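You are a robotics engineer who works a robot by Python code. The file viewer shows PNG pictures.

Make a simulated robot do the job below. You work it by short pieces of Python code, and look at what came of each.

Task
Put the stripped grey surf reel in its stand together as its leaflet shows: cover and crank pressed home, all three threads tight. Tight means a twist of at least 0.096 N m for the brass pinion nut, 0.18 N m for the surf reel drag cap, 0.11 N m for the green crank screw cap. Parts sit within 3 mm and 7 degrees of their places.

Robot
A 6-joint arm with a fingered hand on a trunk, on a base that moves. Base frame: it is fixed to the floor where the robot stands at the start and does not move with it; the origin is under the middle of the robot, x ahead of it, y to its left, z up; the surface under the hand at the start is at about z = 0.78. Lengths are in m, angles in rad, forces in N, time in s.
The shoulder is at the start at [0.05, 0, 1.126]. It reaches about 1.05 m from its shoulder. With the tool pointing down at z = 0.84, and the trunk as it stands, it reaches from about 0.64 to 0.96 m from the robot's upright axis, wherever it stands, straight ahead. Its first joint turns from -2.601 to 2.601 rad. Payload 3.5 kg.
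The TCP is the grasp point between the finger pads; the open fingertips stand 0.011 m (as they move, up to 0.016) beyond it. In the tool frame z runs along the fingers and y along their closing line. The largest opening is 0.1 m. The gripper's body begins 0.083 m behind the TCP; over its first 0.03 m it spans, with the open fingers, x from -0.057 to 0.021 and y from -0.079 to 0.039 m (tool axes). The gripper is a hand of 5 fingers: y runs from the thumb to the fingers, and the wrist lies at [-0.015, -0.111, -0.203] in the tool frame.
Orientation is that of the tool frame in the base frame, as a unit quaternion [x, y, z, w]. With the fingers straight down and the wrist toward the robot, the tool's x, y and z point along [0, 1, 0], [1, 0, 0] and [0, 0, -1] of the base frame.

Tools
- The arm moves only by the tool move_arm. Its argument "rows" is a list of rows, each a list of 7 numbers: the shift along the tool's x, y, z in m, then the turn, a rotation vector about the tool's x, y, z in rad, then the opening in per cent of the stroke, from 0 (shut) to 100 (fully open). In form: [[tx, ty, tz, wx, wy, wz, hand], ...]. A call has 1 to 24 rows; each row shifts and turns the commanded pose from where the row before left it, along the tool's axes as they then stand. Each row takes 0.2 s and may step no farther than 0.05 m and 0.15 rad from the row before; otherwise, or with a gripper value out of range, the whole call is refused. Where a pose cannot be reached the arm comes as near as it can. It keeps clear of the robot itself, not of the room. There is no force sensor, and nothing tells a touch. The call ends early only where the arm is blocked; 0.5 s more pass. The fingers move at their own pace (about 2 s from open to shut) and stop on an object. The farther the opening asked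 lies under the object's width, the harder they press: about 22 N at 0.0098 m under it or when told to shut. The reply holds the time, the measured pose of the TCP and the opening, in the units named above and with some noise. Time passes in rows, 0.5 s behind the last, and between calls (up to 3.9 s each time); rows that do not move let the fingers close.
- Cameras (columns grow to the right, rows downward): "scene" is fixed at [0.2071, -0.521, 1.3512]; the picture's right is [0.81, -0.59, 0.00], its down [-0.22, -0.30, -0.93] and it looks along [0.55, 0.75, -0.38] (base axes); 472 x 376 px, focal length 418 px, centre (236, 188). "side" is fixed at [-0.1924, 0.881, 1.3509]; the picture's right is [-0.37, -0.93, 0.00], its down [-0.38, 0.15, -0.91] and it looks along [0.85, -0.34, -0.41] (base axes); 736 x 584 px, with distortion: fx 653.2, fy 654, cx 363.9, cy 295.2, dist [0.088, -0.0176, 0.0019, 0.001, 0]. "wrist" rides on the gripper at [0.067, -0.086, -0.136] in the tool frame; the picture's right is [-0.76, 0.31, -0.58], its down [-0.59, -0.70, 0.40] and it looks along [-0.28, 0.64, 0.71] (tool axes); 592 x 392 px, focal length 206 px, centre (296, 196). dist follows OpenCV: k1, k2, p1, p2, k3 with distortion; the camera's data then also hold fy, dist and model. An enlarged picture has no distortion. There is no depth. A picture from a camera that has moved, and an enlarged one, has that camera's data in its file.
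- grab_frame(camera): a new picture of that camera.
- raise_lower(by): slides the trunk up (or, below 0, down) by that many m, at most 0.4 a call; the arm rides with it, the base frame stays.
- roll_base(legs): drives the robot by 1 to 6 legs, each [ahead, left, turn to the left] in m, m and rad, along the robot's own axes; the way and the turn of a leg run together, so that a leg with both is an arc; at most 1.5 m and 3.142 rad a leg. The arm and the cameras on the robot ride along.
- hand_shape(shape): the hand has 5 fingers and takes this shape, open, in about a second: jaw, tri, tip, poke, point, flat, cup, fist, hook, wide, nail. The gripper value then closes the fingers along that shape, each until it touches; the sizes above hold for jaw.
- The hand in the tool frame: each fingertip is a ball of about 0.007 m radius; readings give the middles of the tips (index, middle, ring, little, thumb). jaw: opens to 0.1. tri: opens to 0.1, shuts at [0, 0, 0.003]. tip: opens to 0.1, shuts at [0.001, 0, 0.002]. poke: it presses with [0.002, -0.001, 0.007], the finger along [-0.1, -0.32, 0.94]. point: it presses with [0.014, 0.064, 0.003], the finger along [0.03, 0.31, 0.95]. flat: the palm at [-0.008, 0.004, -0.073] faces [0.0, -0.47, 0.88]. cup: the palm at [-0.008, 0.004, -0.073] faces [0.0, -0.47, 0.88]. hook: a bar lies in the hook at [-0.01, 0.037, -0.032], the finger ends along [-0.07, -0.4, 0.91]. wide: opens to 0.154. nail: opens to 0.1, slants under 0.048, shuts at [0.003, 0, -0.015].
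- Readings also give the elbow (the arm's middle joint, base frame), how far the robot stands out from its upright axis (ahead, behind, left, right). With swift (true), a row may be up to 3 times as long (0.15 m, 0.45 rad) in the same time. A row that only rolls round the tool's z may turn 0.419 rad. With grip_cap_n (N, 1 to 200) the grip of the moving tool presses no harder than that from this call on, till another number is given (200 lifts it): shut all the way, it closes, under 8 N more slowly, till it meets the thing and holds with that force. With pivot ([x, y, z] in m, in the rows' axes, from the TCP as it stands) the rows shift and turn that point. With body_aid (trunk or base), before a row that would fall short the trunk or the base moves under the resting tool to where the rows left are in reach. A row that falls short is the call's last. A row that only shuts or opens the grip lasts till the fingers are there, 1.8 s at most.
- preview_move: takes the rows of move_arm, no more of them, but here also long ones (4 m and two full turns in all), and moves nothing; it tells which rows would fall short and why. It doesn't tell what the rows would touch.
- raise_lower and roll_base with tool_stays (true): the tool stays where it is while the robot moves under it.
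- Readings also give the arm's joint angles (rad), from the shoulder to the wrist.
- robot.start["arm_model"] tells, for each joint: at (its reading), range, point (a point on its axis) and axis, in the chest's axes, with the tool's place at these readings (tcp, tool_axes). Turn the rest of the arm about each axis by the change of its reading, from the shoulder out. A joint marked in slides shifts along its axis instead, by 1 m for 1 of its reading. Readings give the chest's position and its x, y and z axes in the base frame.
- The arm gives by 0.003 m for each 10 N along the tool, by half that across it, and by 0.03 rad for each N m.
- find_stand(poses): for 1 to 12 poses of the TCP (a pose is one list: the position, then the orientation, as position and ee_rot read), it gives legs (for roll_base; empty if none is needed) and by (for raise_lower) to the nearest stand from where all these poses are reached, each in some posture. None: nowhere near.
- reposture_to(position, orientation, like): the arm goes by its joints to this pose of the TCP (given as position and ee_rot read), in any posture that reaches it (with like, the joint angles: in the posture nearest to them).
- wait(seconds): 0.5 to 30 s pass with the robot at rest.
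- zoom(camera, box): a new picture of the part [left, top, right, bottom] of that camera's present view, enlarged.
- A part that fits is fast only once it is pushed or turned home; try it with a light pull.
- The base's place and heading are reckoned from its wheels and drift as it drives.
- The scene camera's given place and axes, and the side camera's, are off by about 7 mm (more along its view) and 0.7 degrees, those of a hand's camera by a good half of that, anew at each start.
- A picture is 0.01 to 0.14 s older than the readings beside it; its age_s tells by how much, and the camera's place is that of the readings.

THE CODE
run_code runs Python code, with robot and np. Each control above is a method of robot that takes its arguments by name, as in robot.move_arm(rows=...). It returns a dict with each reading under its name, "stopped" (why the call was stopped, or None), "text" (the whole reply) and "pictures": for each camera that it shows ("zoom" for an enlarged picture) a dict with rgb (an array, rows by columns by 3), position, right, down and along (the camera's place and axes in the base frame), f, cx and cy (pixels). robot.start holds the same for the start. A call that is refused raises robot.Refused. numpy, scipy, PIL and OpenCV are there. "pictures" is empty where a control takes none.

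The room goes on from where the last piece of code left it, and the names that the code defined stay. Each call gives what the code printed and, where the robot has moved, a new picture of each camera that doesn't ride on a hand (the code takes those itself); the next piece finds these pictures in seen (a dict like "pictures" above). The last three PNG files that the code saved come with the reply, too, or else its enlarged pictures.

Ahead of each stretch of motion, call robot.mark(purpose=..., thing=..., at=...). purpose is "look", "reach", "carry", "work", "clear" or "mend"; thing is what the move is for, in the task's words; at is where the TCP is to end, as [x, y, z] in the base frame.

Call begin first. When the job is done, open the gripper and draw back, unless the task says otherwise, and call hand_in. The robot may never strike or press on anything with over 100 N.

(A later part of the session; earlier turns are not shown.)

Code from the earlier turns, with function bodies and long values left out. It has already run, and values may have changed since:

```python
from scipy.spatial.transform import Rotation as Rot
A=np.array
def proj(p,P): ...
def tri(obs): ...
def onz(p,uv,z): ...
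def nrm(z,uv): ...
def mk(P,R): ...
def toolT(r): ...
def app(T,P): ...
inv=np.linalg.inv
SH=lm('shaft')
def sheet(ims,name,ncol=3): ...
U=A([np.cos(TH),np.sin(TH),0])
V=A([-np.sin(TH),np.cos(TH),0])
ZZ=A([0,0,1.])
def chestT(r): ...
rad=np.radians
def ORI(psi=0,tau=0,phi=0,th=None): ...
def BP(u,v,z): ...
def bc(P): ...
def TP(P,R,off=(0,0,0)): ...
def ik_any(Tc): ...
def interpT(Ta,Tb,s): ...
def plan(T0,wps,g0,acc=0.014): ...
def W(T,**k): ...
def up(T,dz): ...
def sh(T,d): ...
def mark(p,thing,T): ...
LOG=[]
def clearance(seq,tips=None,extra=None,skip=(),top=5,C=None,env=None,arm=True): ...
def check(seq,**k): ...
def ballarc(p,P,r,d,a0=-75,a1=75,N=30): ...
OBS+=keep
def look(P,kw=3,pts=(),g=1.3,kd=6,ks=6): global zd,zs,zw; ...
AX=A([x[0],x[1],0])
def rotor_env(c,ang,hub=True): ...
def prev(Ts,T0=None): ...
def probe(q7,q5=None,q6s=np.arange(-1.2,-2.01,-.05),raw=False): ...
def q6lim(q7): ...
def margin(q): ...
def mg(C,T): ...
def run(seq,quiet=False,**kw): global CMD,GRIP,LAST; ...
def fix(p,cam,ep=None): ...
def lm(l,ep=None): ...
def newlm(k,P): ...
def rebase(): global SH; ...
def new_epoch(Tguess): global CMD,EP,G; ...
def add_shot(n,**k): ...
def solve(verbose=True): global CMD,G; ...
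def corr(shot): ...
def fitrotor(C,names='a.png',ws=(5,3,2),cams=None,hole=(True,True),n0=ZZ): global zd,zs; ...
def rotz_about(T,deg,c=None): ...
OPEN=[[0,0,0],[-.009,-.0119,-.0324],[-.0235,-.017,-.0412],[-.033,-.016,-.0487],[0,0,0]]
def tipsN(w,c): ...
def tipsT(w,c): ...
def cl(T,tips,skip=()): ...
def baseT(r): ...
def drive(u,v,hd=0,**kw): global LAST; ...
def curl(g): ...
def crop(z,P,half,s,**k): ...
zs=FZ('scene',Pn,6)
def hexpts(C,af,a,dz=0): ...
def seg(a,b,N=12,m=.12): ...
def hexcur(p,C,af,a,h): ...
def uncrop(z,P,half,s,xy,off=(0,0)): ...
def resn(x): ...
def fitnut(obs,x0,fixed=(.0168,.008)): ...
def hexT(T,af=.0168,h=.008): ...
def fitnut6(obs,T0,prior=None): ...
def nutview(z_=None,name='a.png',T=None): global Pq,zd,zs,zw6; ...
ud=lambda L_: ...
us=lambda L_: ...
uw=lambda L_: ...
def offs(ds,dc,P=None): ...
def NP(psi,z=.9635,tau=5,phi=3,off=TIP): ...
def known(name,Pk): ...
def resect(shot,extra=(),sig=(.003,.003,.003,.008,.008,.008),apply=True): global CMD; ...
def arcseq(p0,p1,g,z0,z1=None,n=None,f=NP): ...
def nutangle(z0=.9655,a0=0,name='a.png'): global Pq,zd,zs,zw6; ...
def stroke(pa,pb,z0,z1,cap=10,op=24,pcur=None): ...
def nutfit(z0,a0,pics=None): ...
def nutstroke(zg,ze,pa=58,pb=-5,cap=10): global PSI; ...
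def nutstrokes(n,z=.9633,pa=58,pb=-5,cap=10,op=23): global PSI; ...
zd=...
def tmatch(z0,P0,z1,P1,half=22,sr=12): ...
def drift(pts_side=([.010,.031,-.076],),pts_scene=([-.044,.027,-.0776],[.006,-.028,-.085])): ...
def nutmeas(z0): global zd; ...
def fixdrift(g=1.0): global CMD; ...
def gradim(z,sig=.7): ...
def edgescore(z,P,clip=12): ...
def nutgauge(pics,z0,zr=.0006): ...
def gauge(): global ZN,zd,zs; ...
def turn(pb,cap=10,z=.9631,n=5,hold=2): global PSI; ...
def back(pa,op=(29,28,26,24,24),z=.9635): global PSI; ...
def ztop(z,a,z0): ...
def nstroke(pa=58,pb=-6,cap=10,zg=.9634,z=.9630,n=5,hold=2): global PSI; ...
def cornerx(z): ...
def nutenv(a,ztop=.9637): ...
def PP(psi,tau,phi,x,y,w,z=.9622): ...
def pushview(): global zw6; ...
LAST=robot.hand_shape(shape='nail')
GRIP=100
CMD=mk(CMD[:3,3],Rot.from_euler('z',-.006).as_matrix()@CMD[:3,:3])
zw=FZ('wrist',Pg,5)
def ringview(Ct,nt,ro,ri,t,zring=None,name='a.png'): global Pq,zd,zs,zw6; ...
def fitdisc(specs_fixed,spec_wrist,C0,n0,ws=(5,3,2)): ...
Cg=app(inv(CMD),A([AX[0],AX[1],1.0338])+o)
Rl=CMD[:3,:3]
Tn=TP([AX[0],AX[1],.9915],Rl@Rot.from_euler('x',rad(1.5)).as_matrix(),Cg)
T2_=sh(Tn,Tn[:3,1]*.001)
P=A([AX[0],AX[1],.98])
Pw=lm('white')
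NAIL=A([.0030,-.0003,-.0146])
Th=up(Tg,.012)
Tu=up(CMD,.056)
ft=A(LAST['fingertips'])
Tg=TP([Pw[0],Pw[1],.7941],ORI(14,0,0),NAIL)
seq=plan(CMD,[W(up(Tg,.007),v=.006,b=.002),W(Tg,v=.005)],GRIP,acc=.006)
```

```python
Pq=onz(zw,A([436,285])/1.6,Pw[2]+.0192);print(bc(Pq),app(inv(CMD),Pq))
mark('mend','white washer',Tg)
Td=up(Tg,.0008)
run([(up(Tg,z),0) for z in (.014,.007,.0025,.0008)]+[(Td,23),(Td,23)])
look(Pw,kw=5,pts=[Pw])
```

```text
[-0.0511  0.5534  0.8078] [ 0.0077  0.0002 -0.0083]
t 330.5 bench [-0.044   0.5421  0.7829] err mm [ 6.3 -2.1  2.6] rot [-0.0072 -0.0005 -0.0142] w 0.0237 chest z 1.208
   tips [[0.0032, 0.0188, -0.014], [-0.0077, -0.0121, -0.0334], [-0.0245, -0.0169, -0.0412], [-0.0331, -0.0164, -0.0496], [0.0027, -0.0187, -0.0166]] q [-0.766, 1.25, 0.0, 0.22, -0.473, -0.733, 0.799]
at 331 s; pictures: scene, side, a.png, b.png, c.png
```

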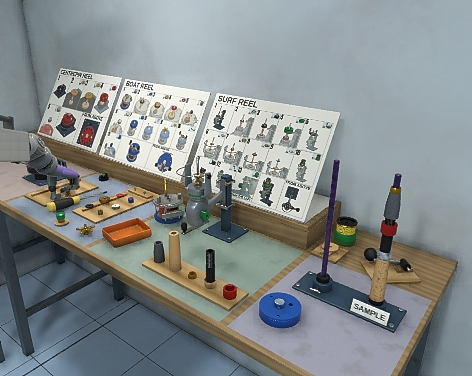

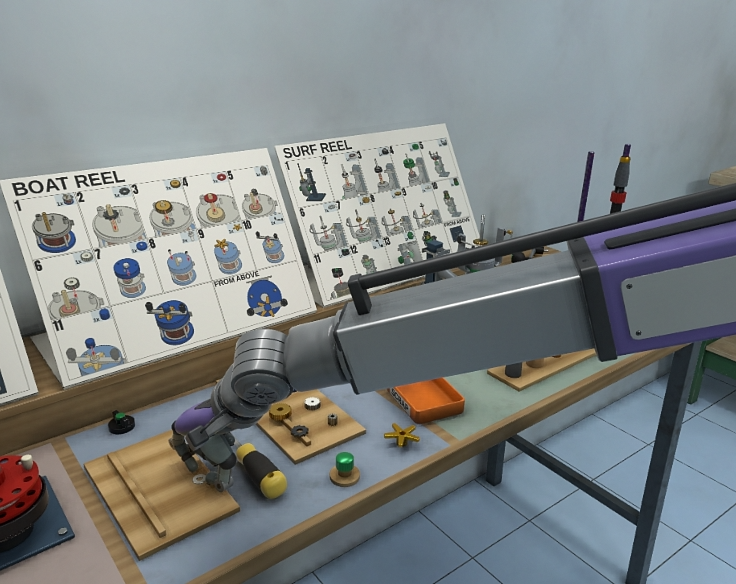

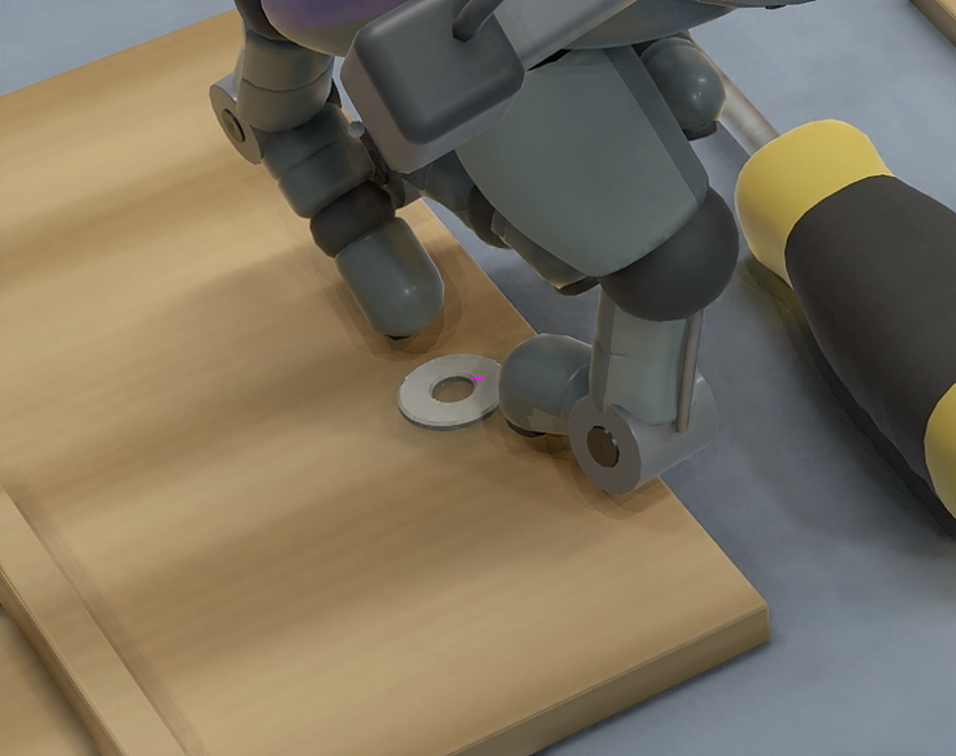

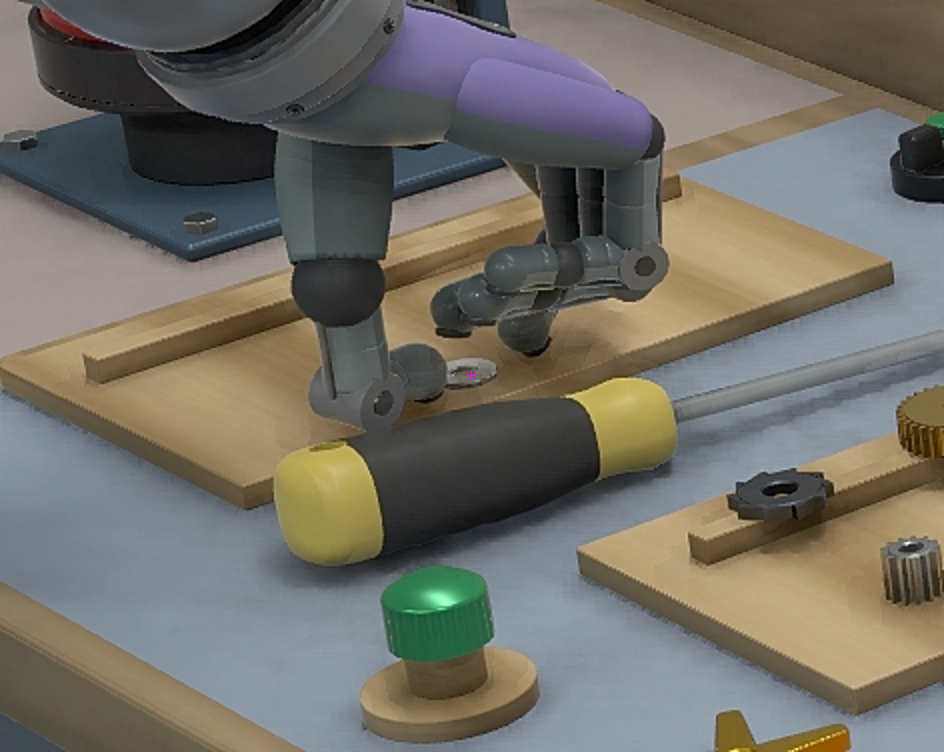

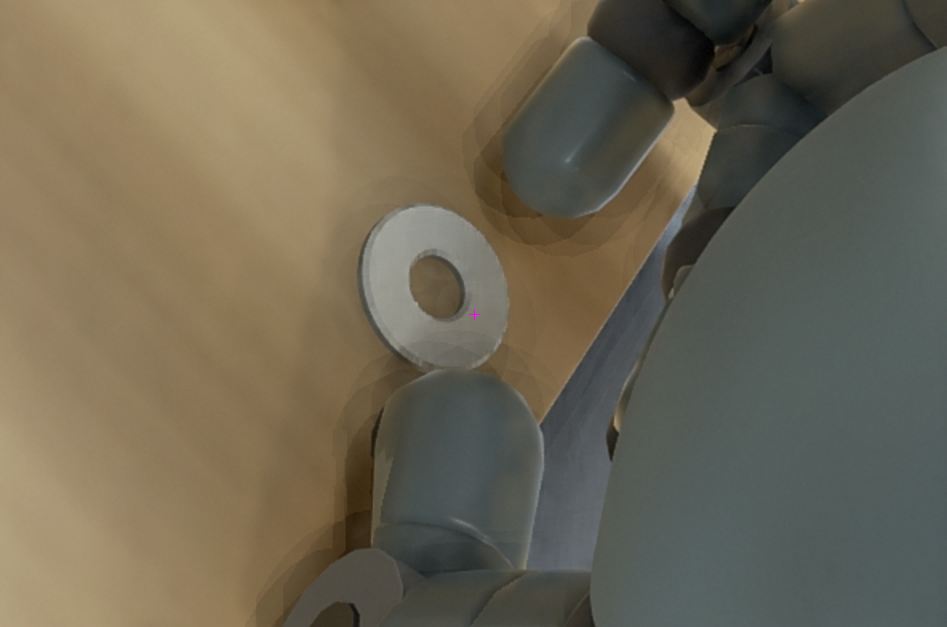

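```python
Pw2=onz(zw,A([438,286])/1.6,Pw[2]);print(bc(Pw2),app(inv(CMD),Pw2))
Tg=TP([Pw2[0],Pw2[1],.7941],ORI(14,0,0),A([.0016,-.0005,-.0146]))
sq=[(up(interpT(CMD,Tg,.4),.0012),23),(up(Tg,.0012),23),(Tg,23),(Tg,0),(Tg,0),(Tg,0)]
run(sq,grip_cap_n=5)
mark('carry','white washer',up(Tg,.02))
run([(up(Tg,z),0) for z in (.002,.006,.013,.020)])
look(Pw2+ZZ*.02,kw=5,pts=[Pw2+ZZ*.02])
```

```text
[-0.0514  0.5535  0.7886] [ 0.0079 -0.     -0.0083]
t 333.0 bench [-0.0452  0.5476  0.7832] err mm [ 6.3 -2.8  3.7] rot [-0.0072 -0.0005 -0.0142] w 0.0 chest z 1.208
   tips [[0.0051, 0.0048, -0.0157], [-0.0077, -0.0121, -0.0334], [-0.0245, -0.0169, -0.0412], [-0.0327, -0.0162, -0.0488], [0.0026, -0.0057, -0.0148]] q [-0.775, 1.25, 0.0, 0.222, -0.476, -0.738, 0.808]
t 334.4 bench [-0.0447  0.5474  0.8021] err mm [ 6.9 -2.9  2.6] rot [-0.0062  0.0013 -0.0142] w 0.0 chest z 1.208
   tips [[0.0049, 0.0037, -0.0178], [-0.0074, -0.0159, -0.0451], [-0.0233, -0.0208, -0.0517], [-0.0318, -0.0172, -0.0602], [0.0035, -0.0066, -0.0164]] q [-0.773, 1.276, 0.0, 0.216, -0.463, -0.761, 0.789]
at 334 s; pictures: scene, side, a.png, b.png, c.png
```

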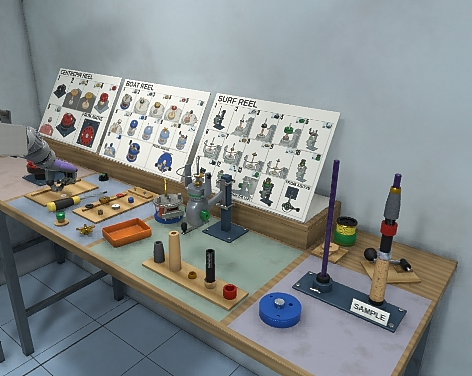

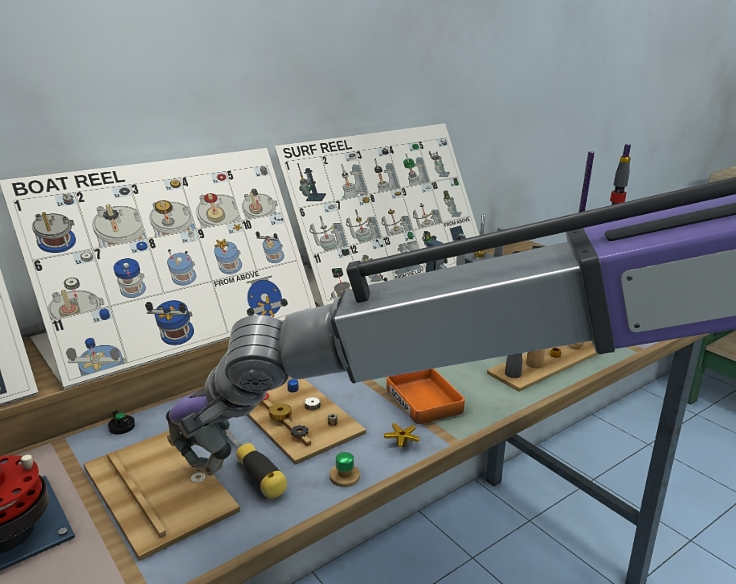

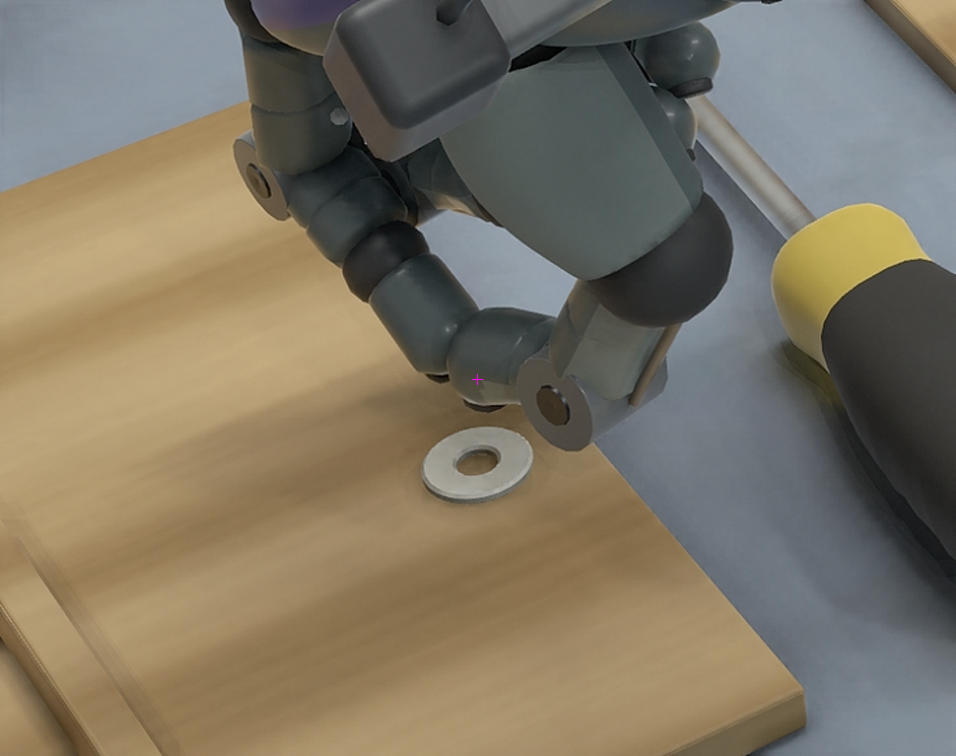

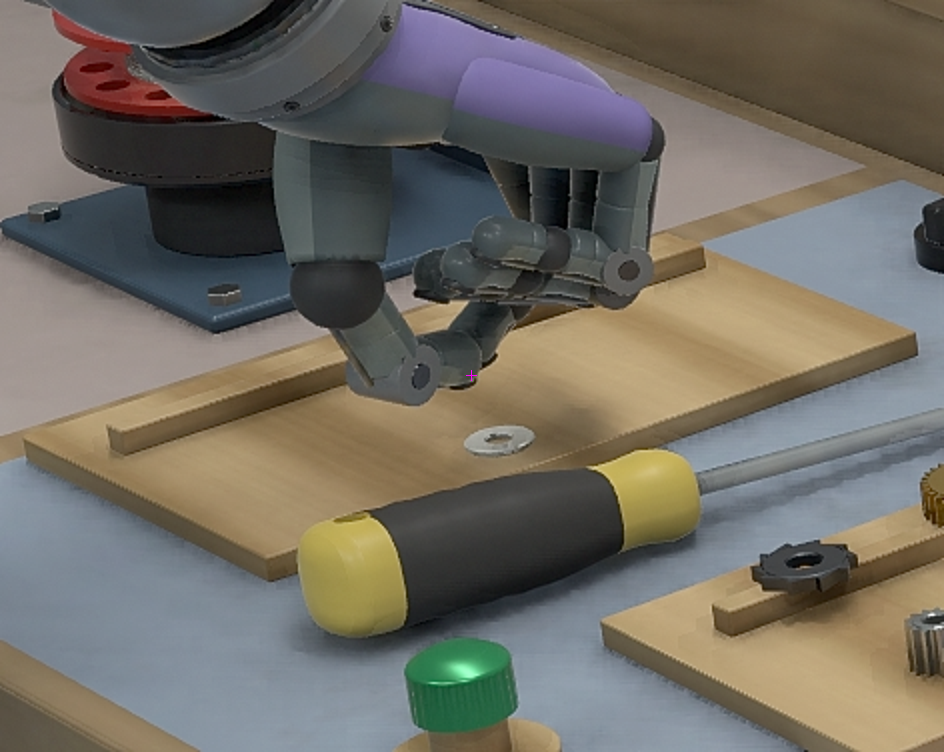

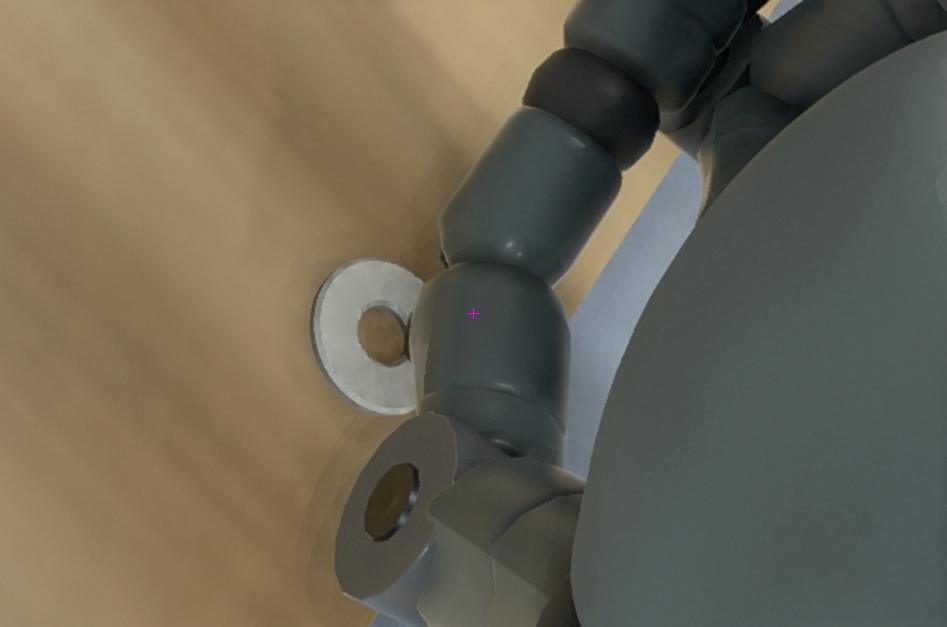

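```python
r_=tri([(zd,A([477,461])/1.3),(zs,A([499,439])/2)]);print(bc(r_[0]),r_[1])
Pa=onz(zd,A([477,461])/1.3,Pw[2]);Pb=onz(zw,A([384,333])/1.6,Pw[2]);print(bc(Pa),bc(Pb))
ft=A(LAST['fingertips'])
Pt=app(CMD,ft[4]);sheet([crop(z,Pt,h,s,lines=[proj(z,ballarc(z,Pt,.007,-ZZ,-180,180,60)),proj(z,ballarc(z,app(CMD,ft[0]),.007,-ZZ,-180,180,60))]) for z,h,s in((zd,100,4),(zs,50,8))],'a.png',2)
for T,g,r in LOG:
    if r['shape']=='nail' and bc(T[:3,3])[2]<.79:
        Tm=toolT(r);q=ik_any(inv(chestT(r))@T);print(r['clock'],g,bc(T[:3,3]),round(Tm[2,3],4),r['chest position'][2],r['joint angles'][1],r['grip_width'])
```

```text
[-0.0464  0.5532  0.7883] [0.00017614149398957976, 0.00017614149398966335]
[-0.0465  0.5533  0.7886] [-0.047   0.5544  0.7886]
15.5 32 [0.0029 0.5608 0.7817] 0.783 1.1245 1.34 0.0332
17.0 0 [0.0029 0.5608 0.7817] 0.7834 1.1245 1.34 0.0154
32.9 40 [-0.0071 -0.1914  0.7892] 0.7916 1.1266 1.321 0.04
34.6 0 [-0.0072 -0.1907  0.7727] 0.7742 1.1266 1.293 0.0285
115.8 0 [-0.015   0.5925  0.7795] 0.7822 1.2082 1.271 0.0125
145.8 27 [-0.0747  0.604   0.7886] 0.7912 1.2075 1.264 0.0268
148.4 0 [-0.0747  0.604   0.7796] 0.7817 1.2075 1.253 0.0119
307.6 0 [0.0525 0.5744 0.7795] 0.7827 1.207 1.281 0.0145
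326.9 0 [-0.0495  0.5458  0.7795] 0.7822 1.208 1.248 0.0072
330.5 23 [-0.0495  0.5458  0.7803] 0.7829 1.208 1.25 0.0237
333.0 0 [-0.0505  0.5521  0.7795] 0.7832 1.208 1.25 0.0
at 334 s; pictures: a.png
```

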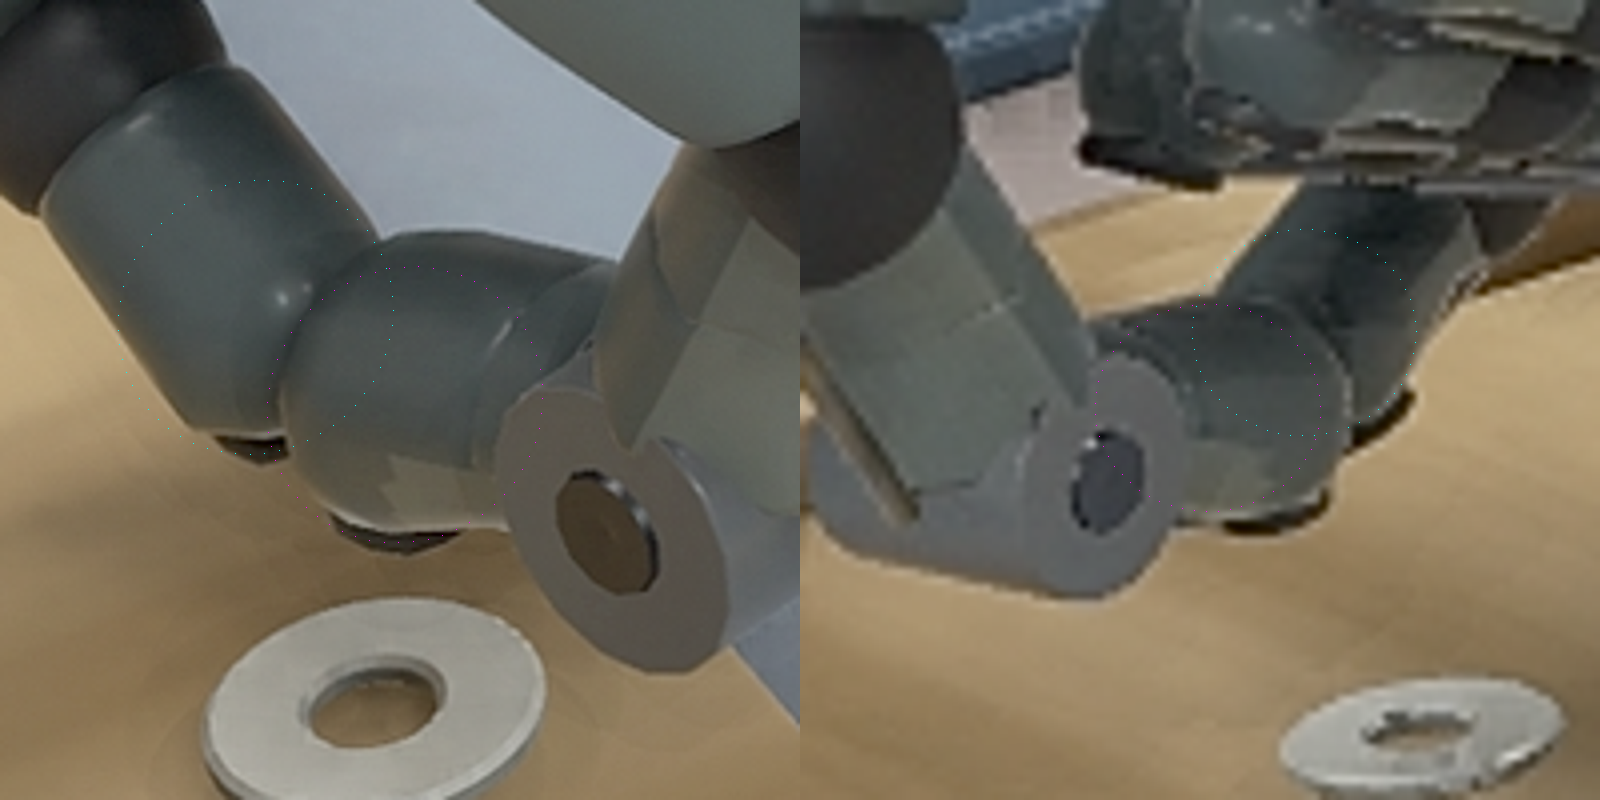

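```python
Pw3=(Pb*2+Pa)/3
Tg=TP([Pw3[0],Pw3[1],.7934],ORI(14,0,.7),A([.0022,-.0005,-.0146]))
mark('mend','white washer',Tg)
sq=[(up(interpT(up(CMD,-.02),Tg,s),dz),27) for s,dz in((.3,.019),(.7,.016),(1,.012),(1,.007),(1,.003),(1,0),(1,0))]+[(Tg,0)]*3
run(sq,grip_cap_n=5)
look(Pw3,kw=5,pts=[Pw3])
```

```text
t 338.0 bench [-0.0417  0.5476  0.7825] err mm [ 5.3 -3.1  3.7] rot [-0.0048  0.0026 -0.0142] w 0.0085 chest z 1.208
   tips [[0.0036, 0.0109, -0.0148], [-0.009, -0.0162, -0.0442], [-0.0226, -0.0209, -0.0511], [-0.0318, -0.0172, -0.0602], [0.0027, -0.0139, -0.0136]] q [-0.766, 1.253, 0.0, 0.227, -0.456, -0.745, 0.787]
at 338 s; pictures: scene, side, a.png, b.png, c.png
```

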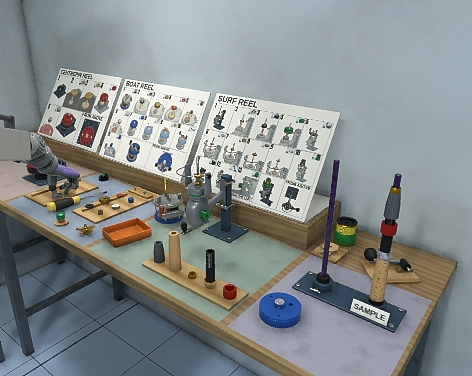

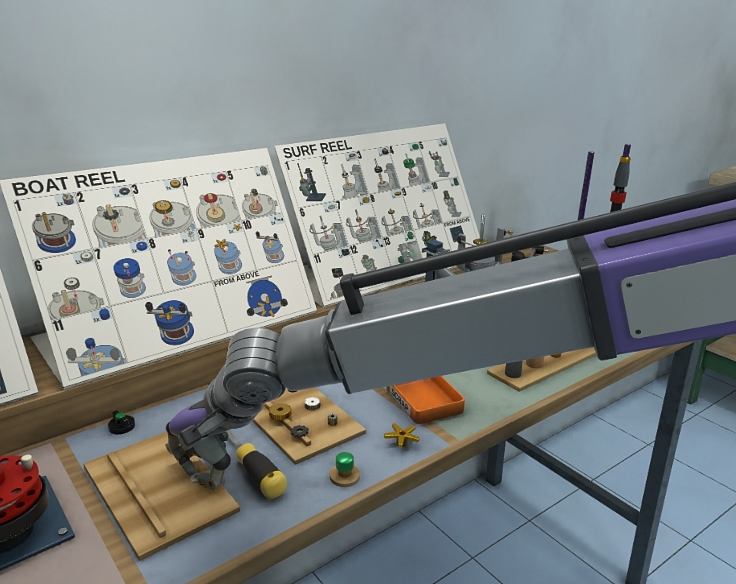

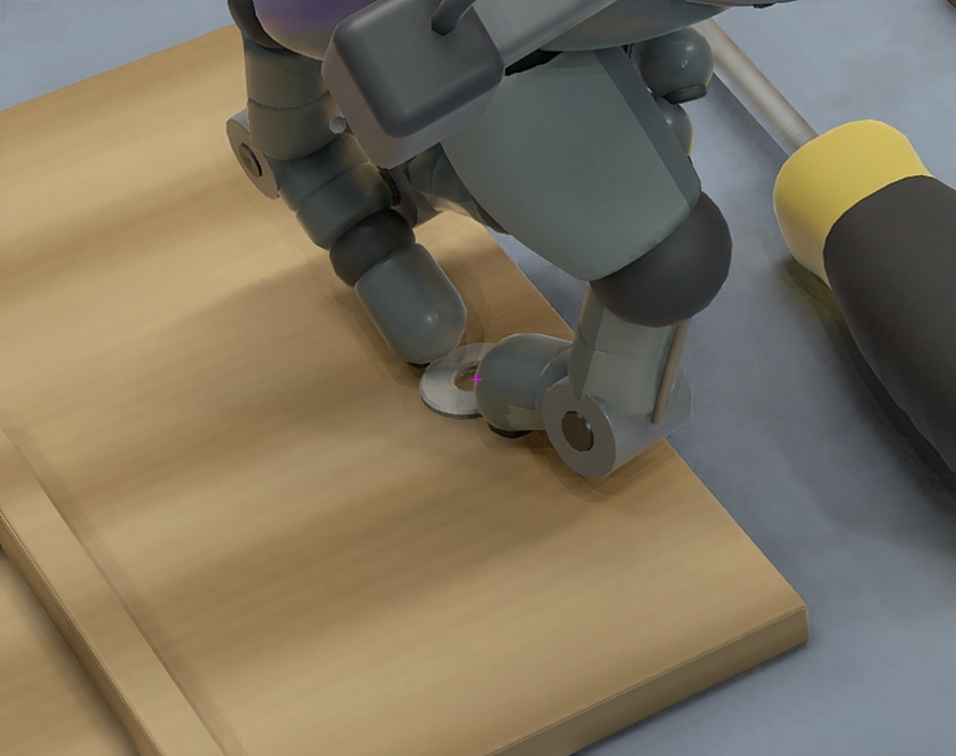

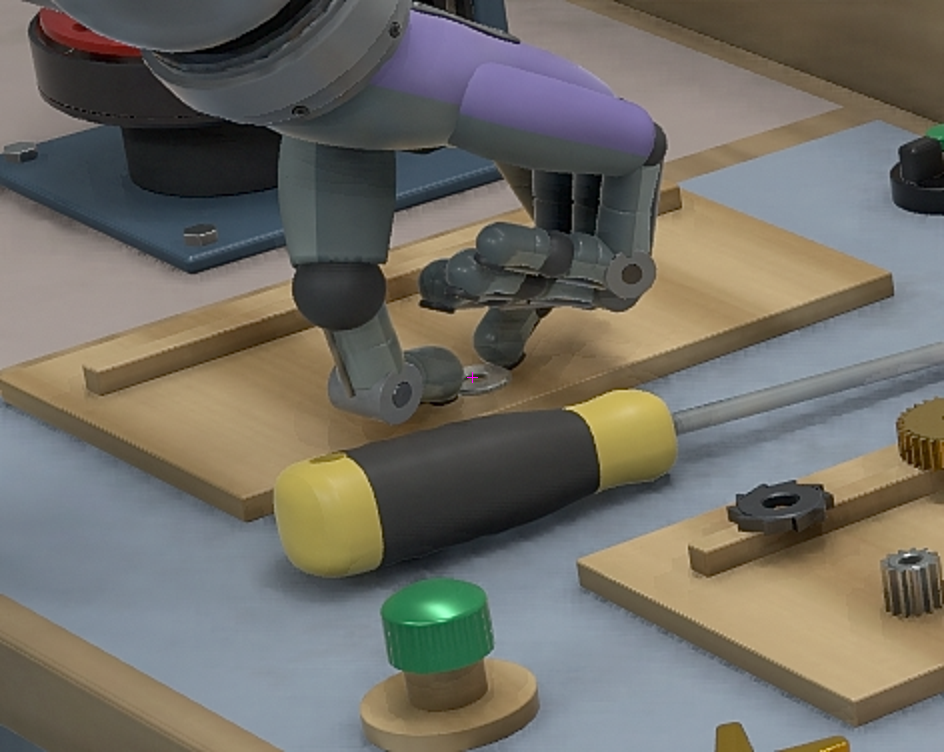

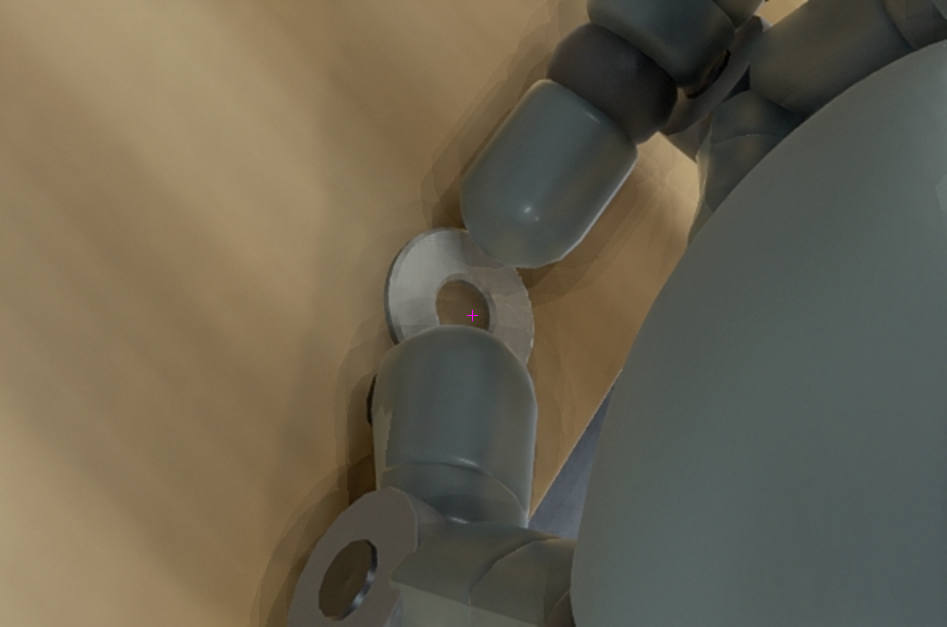

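```python
mark('carry','white washer',up(Tg,.02))
run([(up(Tg,z),0) for z in (.002,.006,.013,.020)])
look(Pw3+ZZ*.019,kw=5,pts=[Pw3+ZZ*.019])
```

```text
t 339.2 bench [-0.042   0.5469  0.8017] err mm [ 5.2 -3.8  2.9] rot [-0.0048  0.0026 -0.0142] w 0.0083 chest z 1.208
   tips [[0.0036, 0.0109, -0.0148], [-0.0078, -0.0149, -0.046], [-0.0228, -0.0194, -0.0522], [-0.0318, -0.0172, -0.0602], [0.0027, -0.0139, -0.0136]] q [-0.766, 1.279, 0.0, 0.222, -0.443, -0.77, 0.77]
at 339 s; pictures: scene, side, a.png, b.png, c.png
```

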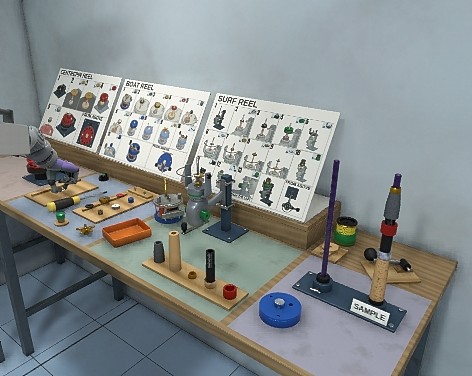

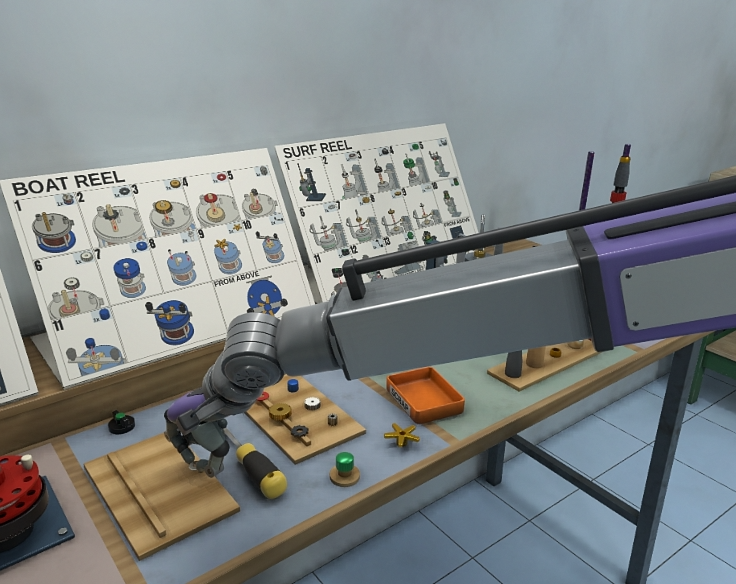

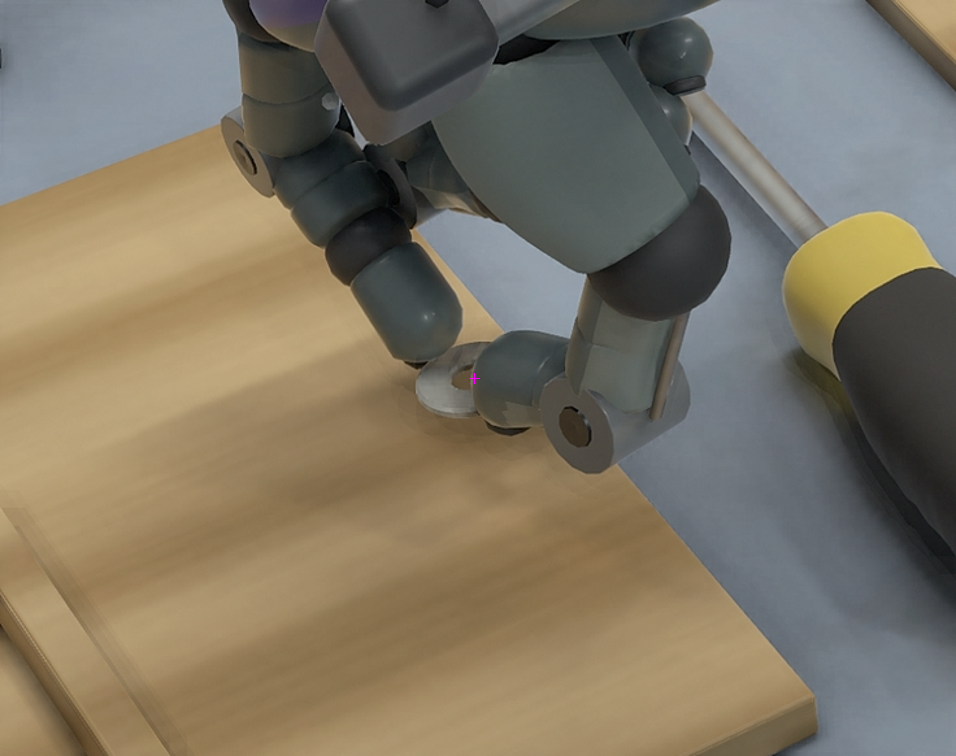

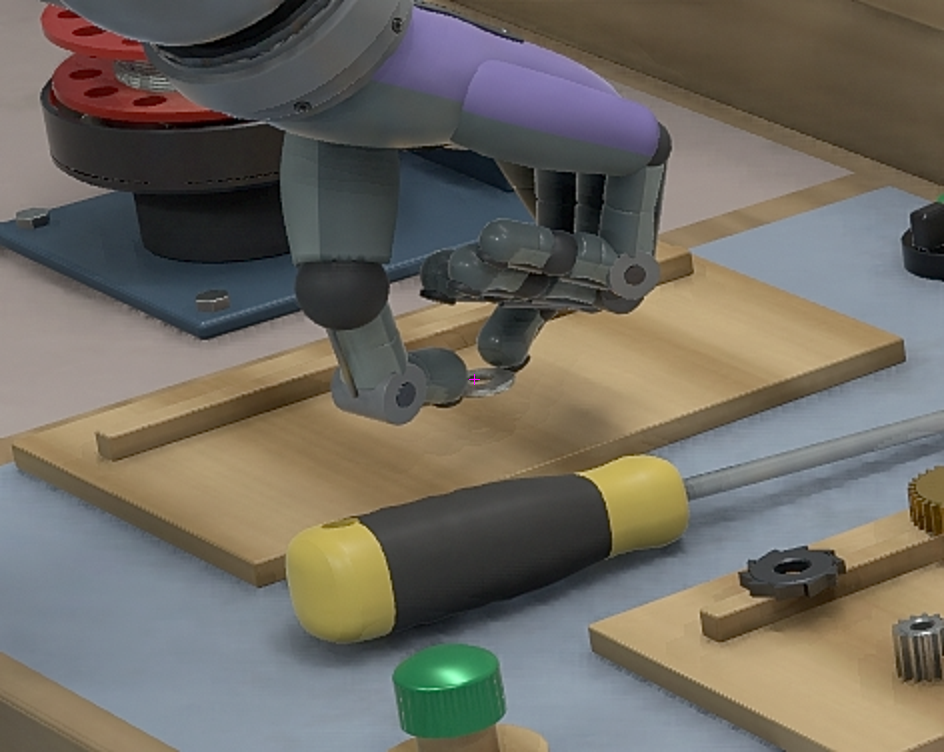

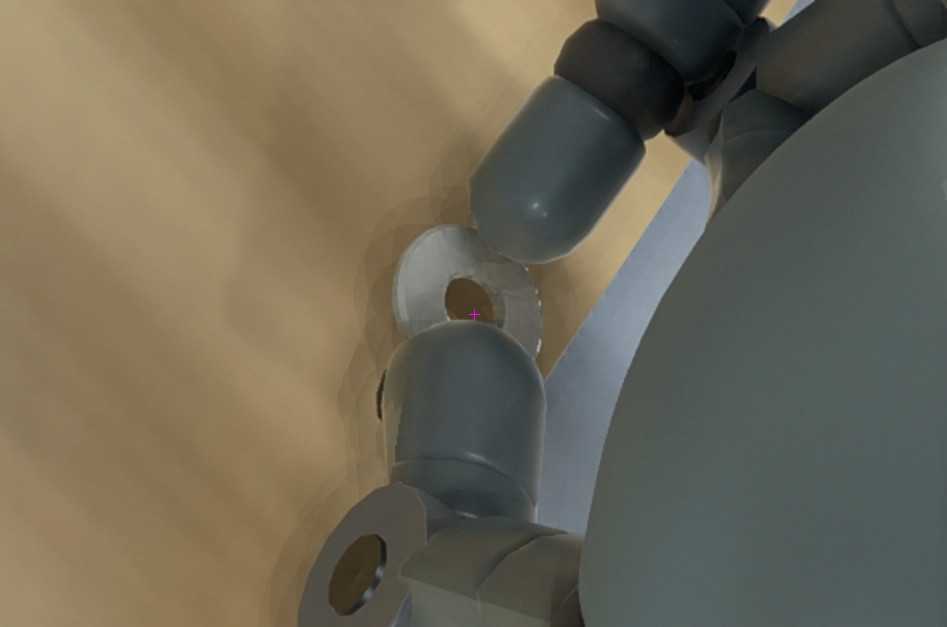

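```python
C=onz(zw,A([473,307])/1.6,Pw[2]+.0188);Cw=app(inv(CMD),C);nw=CMD[:3,:3].T@ZZ;print(Cw)
Rp=ORI(14,5,3)
Tn=TP([AX[0],AX[1],SH[2]+.0015+.005],Rp,Cw)
Ta=mk(BP(-.04,.47,.95),interpT(CMD,Tn,.3)[:3,:3]);Tb=sh(up(Tn,.03),V*.06)
seq=plan(CMD,[W(Ta,v=.04,b=.1),W(Tb,v=.045,b=.05),W(Tn,v=.02)],0,acc=.010)
check(seq,tips=tipsN(.009,curl(0)))
mark('carry','white washer',TP([AX[0],AX[1],.99],Rp,Cw))
run(seq)
ringview(Cw,nw,.009,.0037,.0015)
```

```text
[ 0.0026  0.0003 -0.0086]
19 rows; margin 0.27 dq max [0.08 0.05 0.   0.02 0.06 0.04 0.1 ] end q [ 0.18  1.61  0.    0.07  0.34 -1.11 -0.48]
  clear [('index', 'shaft', 6.2, 18), ('thumb', 'shaft', 7.8, 18), ('middle', 'shaft', 25.8, 18), ('index', 'tray', 26.8, 0), ('thumb', 'tray', 27.1, 0)]
t 343.7 bench [-0.0013 -0.0071  1.029 ] err mm [ 0.5 -5.2  3.1] rot [-0.0026  0.0019 -0.0156] w 0.008 chest z 1.208
   tips [[0.0041, 0.0113, -0.0138], [-0.0079, -0.0149, -0.0418], [-0.0228, -0.0184, -0.0489], [-0.0318, -0.0169, -0.0574], [0.0023, -0.0139, -0.0149]] q [0.19, 1.621, 0.0, 0.07, 0.333, -1.119, -0.468]
at 344 s; pictures: scene, side, a.png
```

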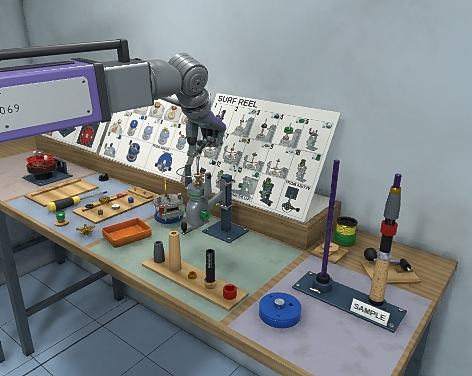

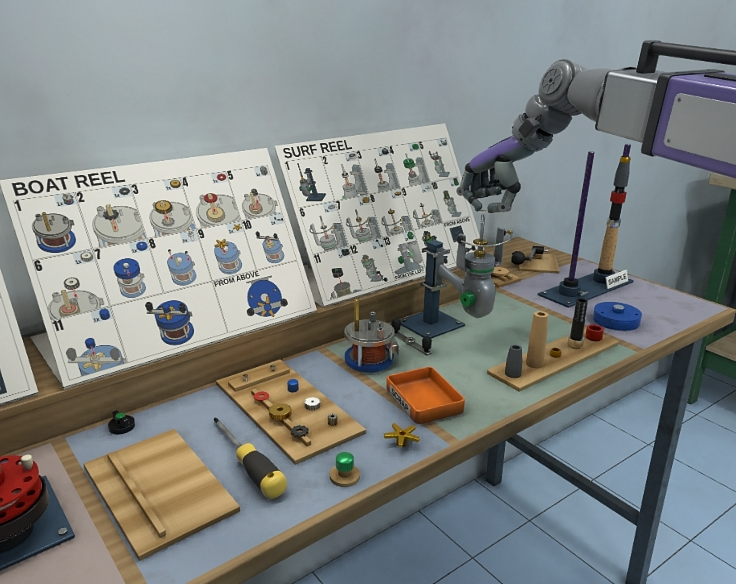

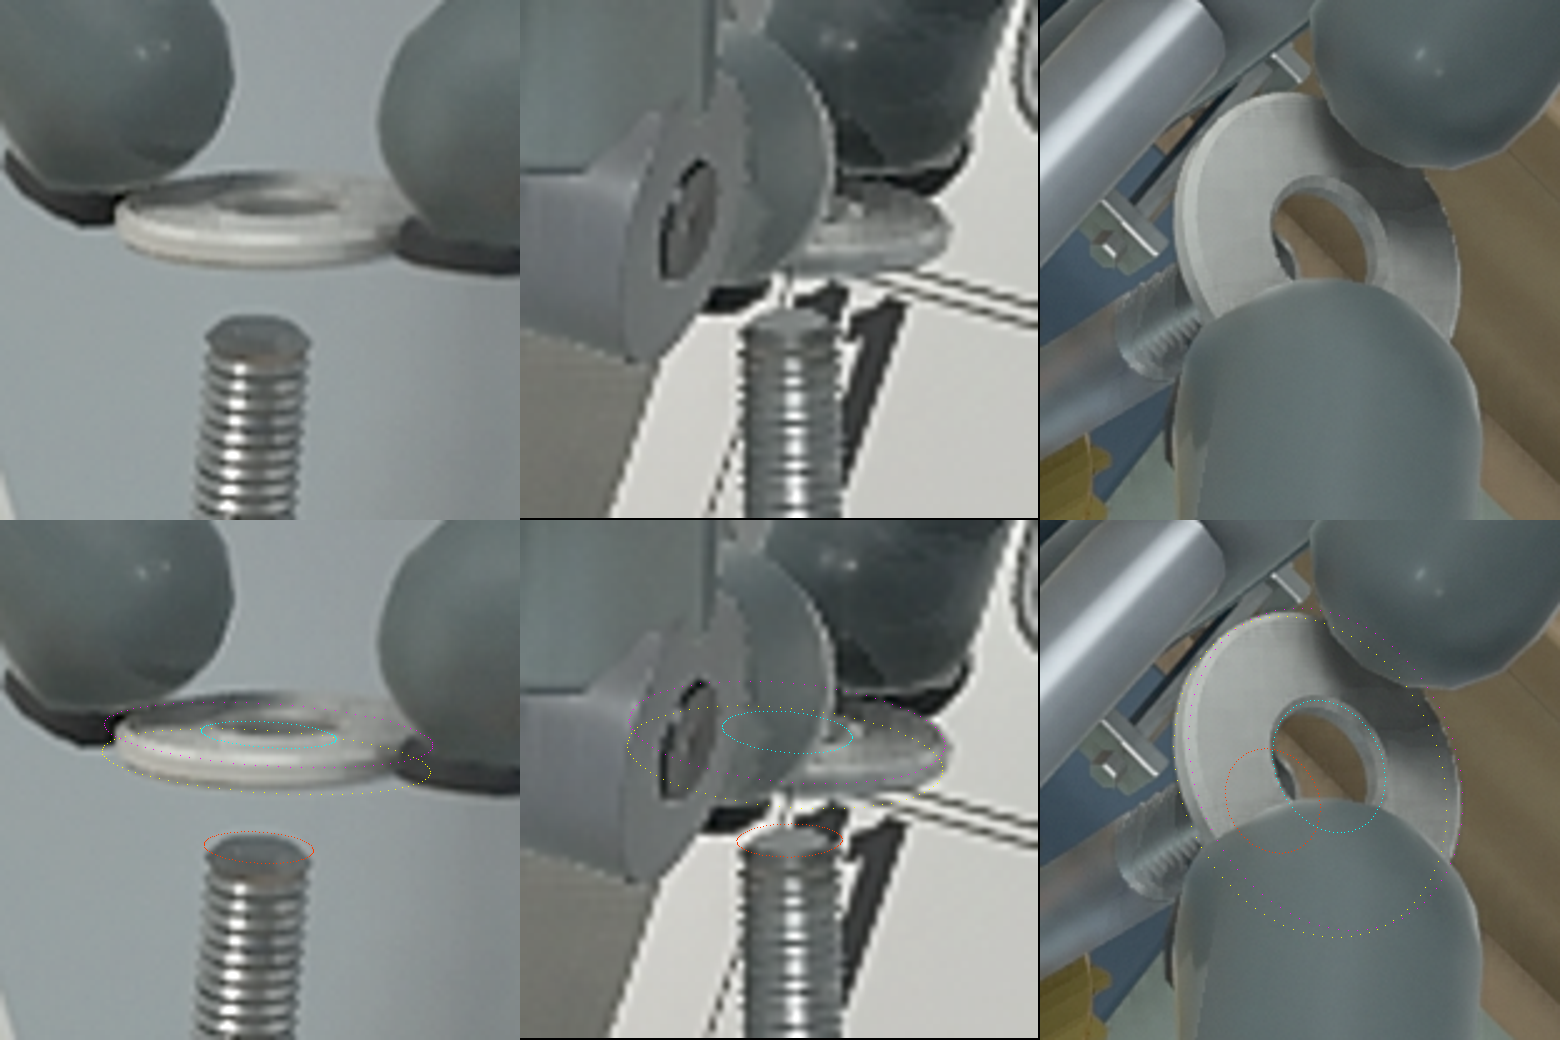

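```python
o=offs(.00065,.0003);print(o@U,o@V)
Cw=app(inv(CMD),A([AX[0],AX[1],1.036])+o)
Rl=CMD[:3,:3]
sq=[(TP([AX[0],AX[1],z],Rl,Cw),0) for z in(1.035,1.0325,1.030,1.027,1.023)]
run(sq)
ringview(Cw,nw,.009,.0037,.0015)
tp_=A(LAST['fingertips']).tolist()
for z in(.992,.988,.984):
    T=TP([AX[0],AX[1],z],Rl,Cw);print(z,[c[:3] for c in clearance([(T,0)],tips=tp_,top=3)],[c[:3] for c in clearance([(T,0)],tips=tipsN(.014,curl(14)),top=3)])
```

```text
-0.0002775778118824229 -0.000665537478604204
t 345.0 bench [-0.0011 -0.0077  1.015 ] err mm [ 0.7 -6.4  2.1] rot [-0.0053  0.0011 -0.0155] w 0.008 chest z 1.208
   tips [[0.0041, 0.0113, -0.0138], [-0.0079, -0.0149, -0.0418], [-0.0228, -0.0184, -0.0489], [-0.0318, -0.0169, -0.0574], [0.0023, -0.0139, -0.0149]] q [0.188, 1.597, 0.0, 0.07, 0.337, -1.096, -0.475]
0.992 [('index', 'shaft', 1.7), ('middle', 'shaft', 2.2), ('thumb', 'shaft', 3.0)] [('middle', 'shaft', 2.7), ('thumb', 'shaft', 4.1), ('index', 'shaft', 4.3)]
0.988 [('index', 'shaft', 1.7), ('middle', 'shaft', 2.2), ('thumb', 'shaft', 3.0)] [('middle', 'shaft', 2.7), ('thumb', 'rotor', 2.7), ('thumb', 'shaft', 4.1)]
0.984 [('index', 'shaft', 1.7), ('middle', 'shaft', 2.2), ('thumb', 'rotor', 2.8)] [('thumb', 'rotor', 1.7), ('middle', 'shaft', 2.7), ('thumb', 'shaft', 4.1)]
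at 345 s; pictures: scene, side, a.png
```

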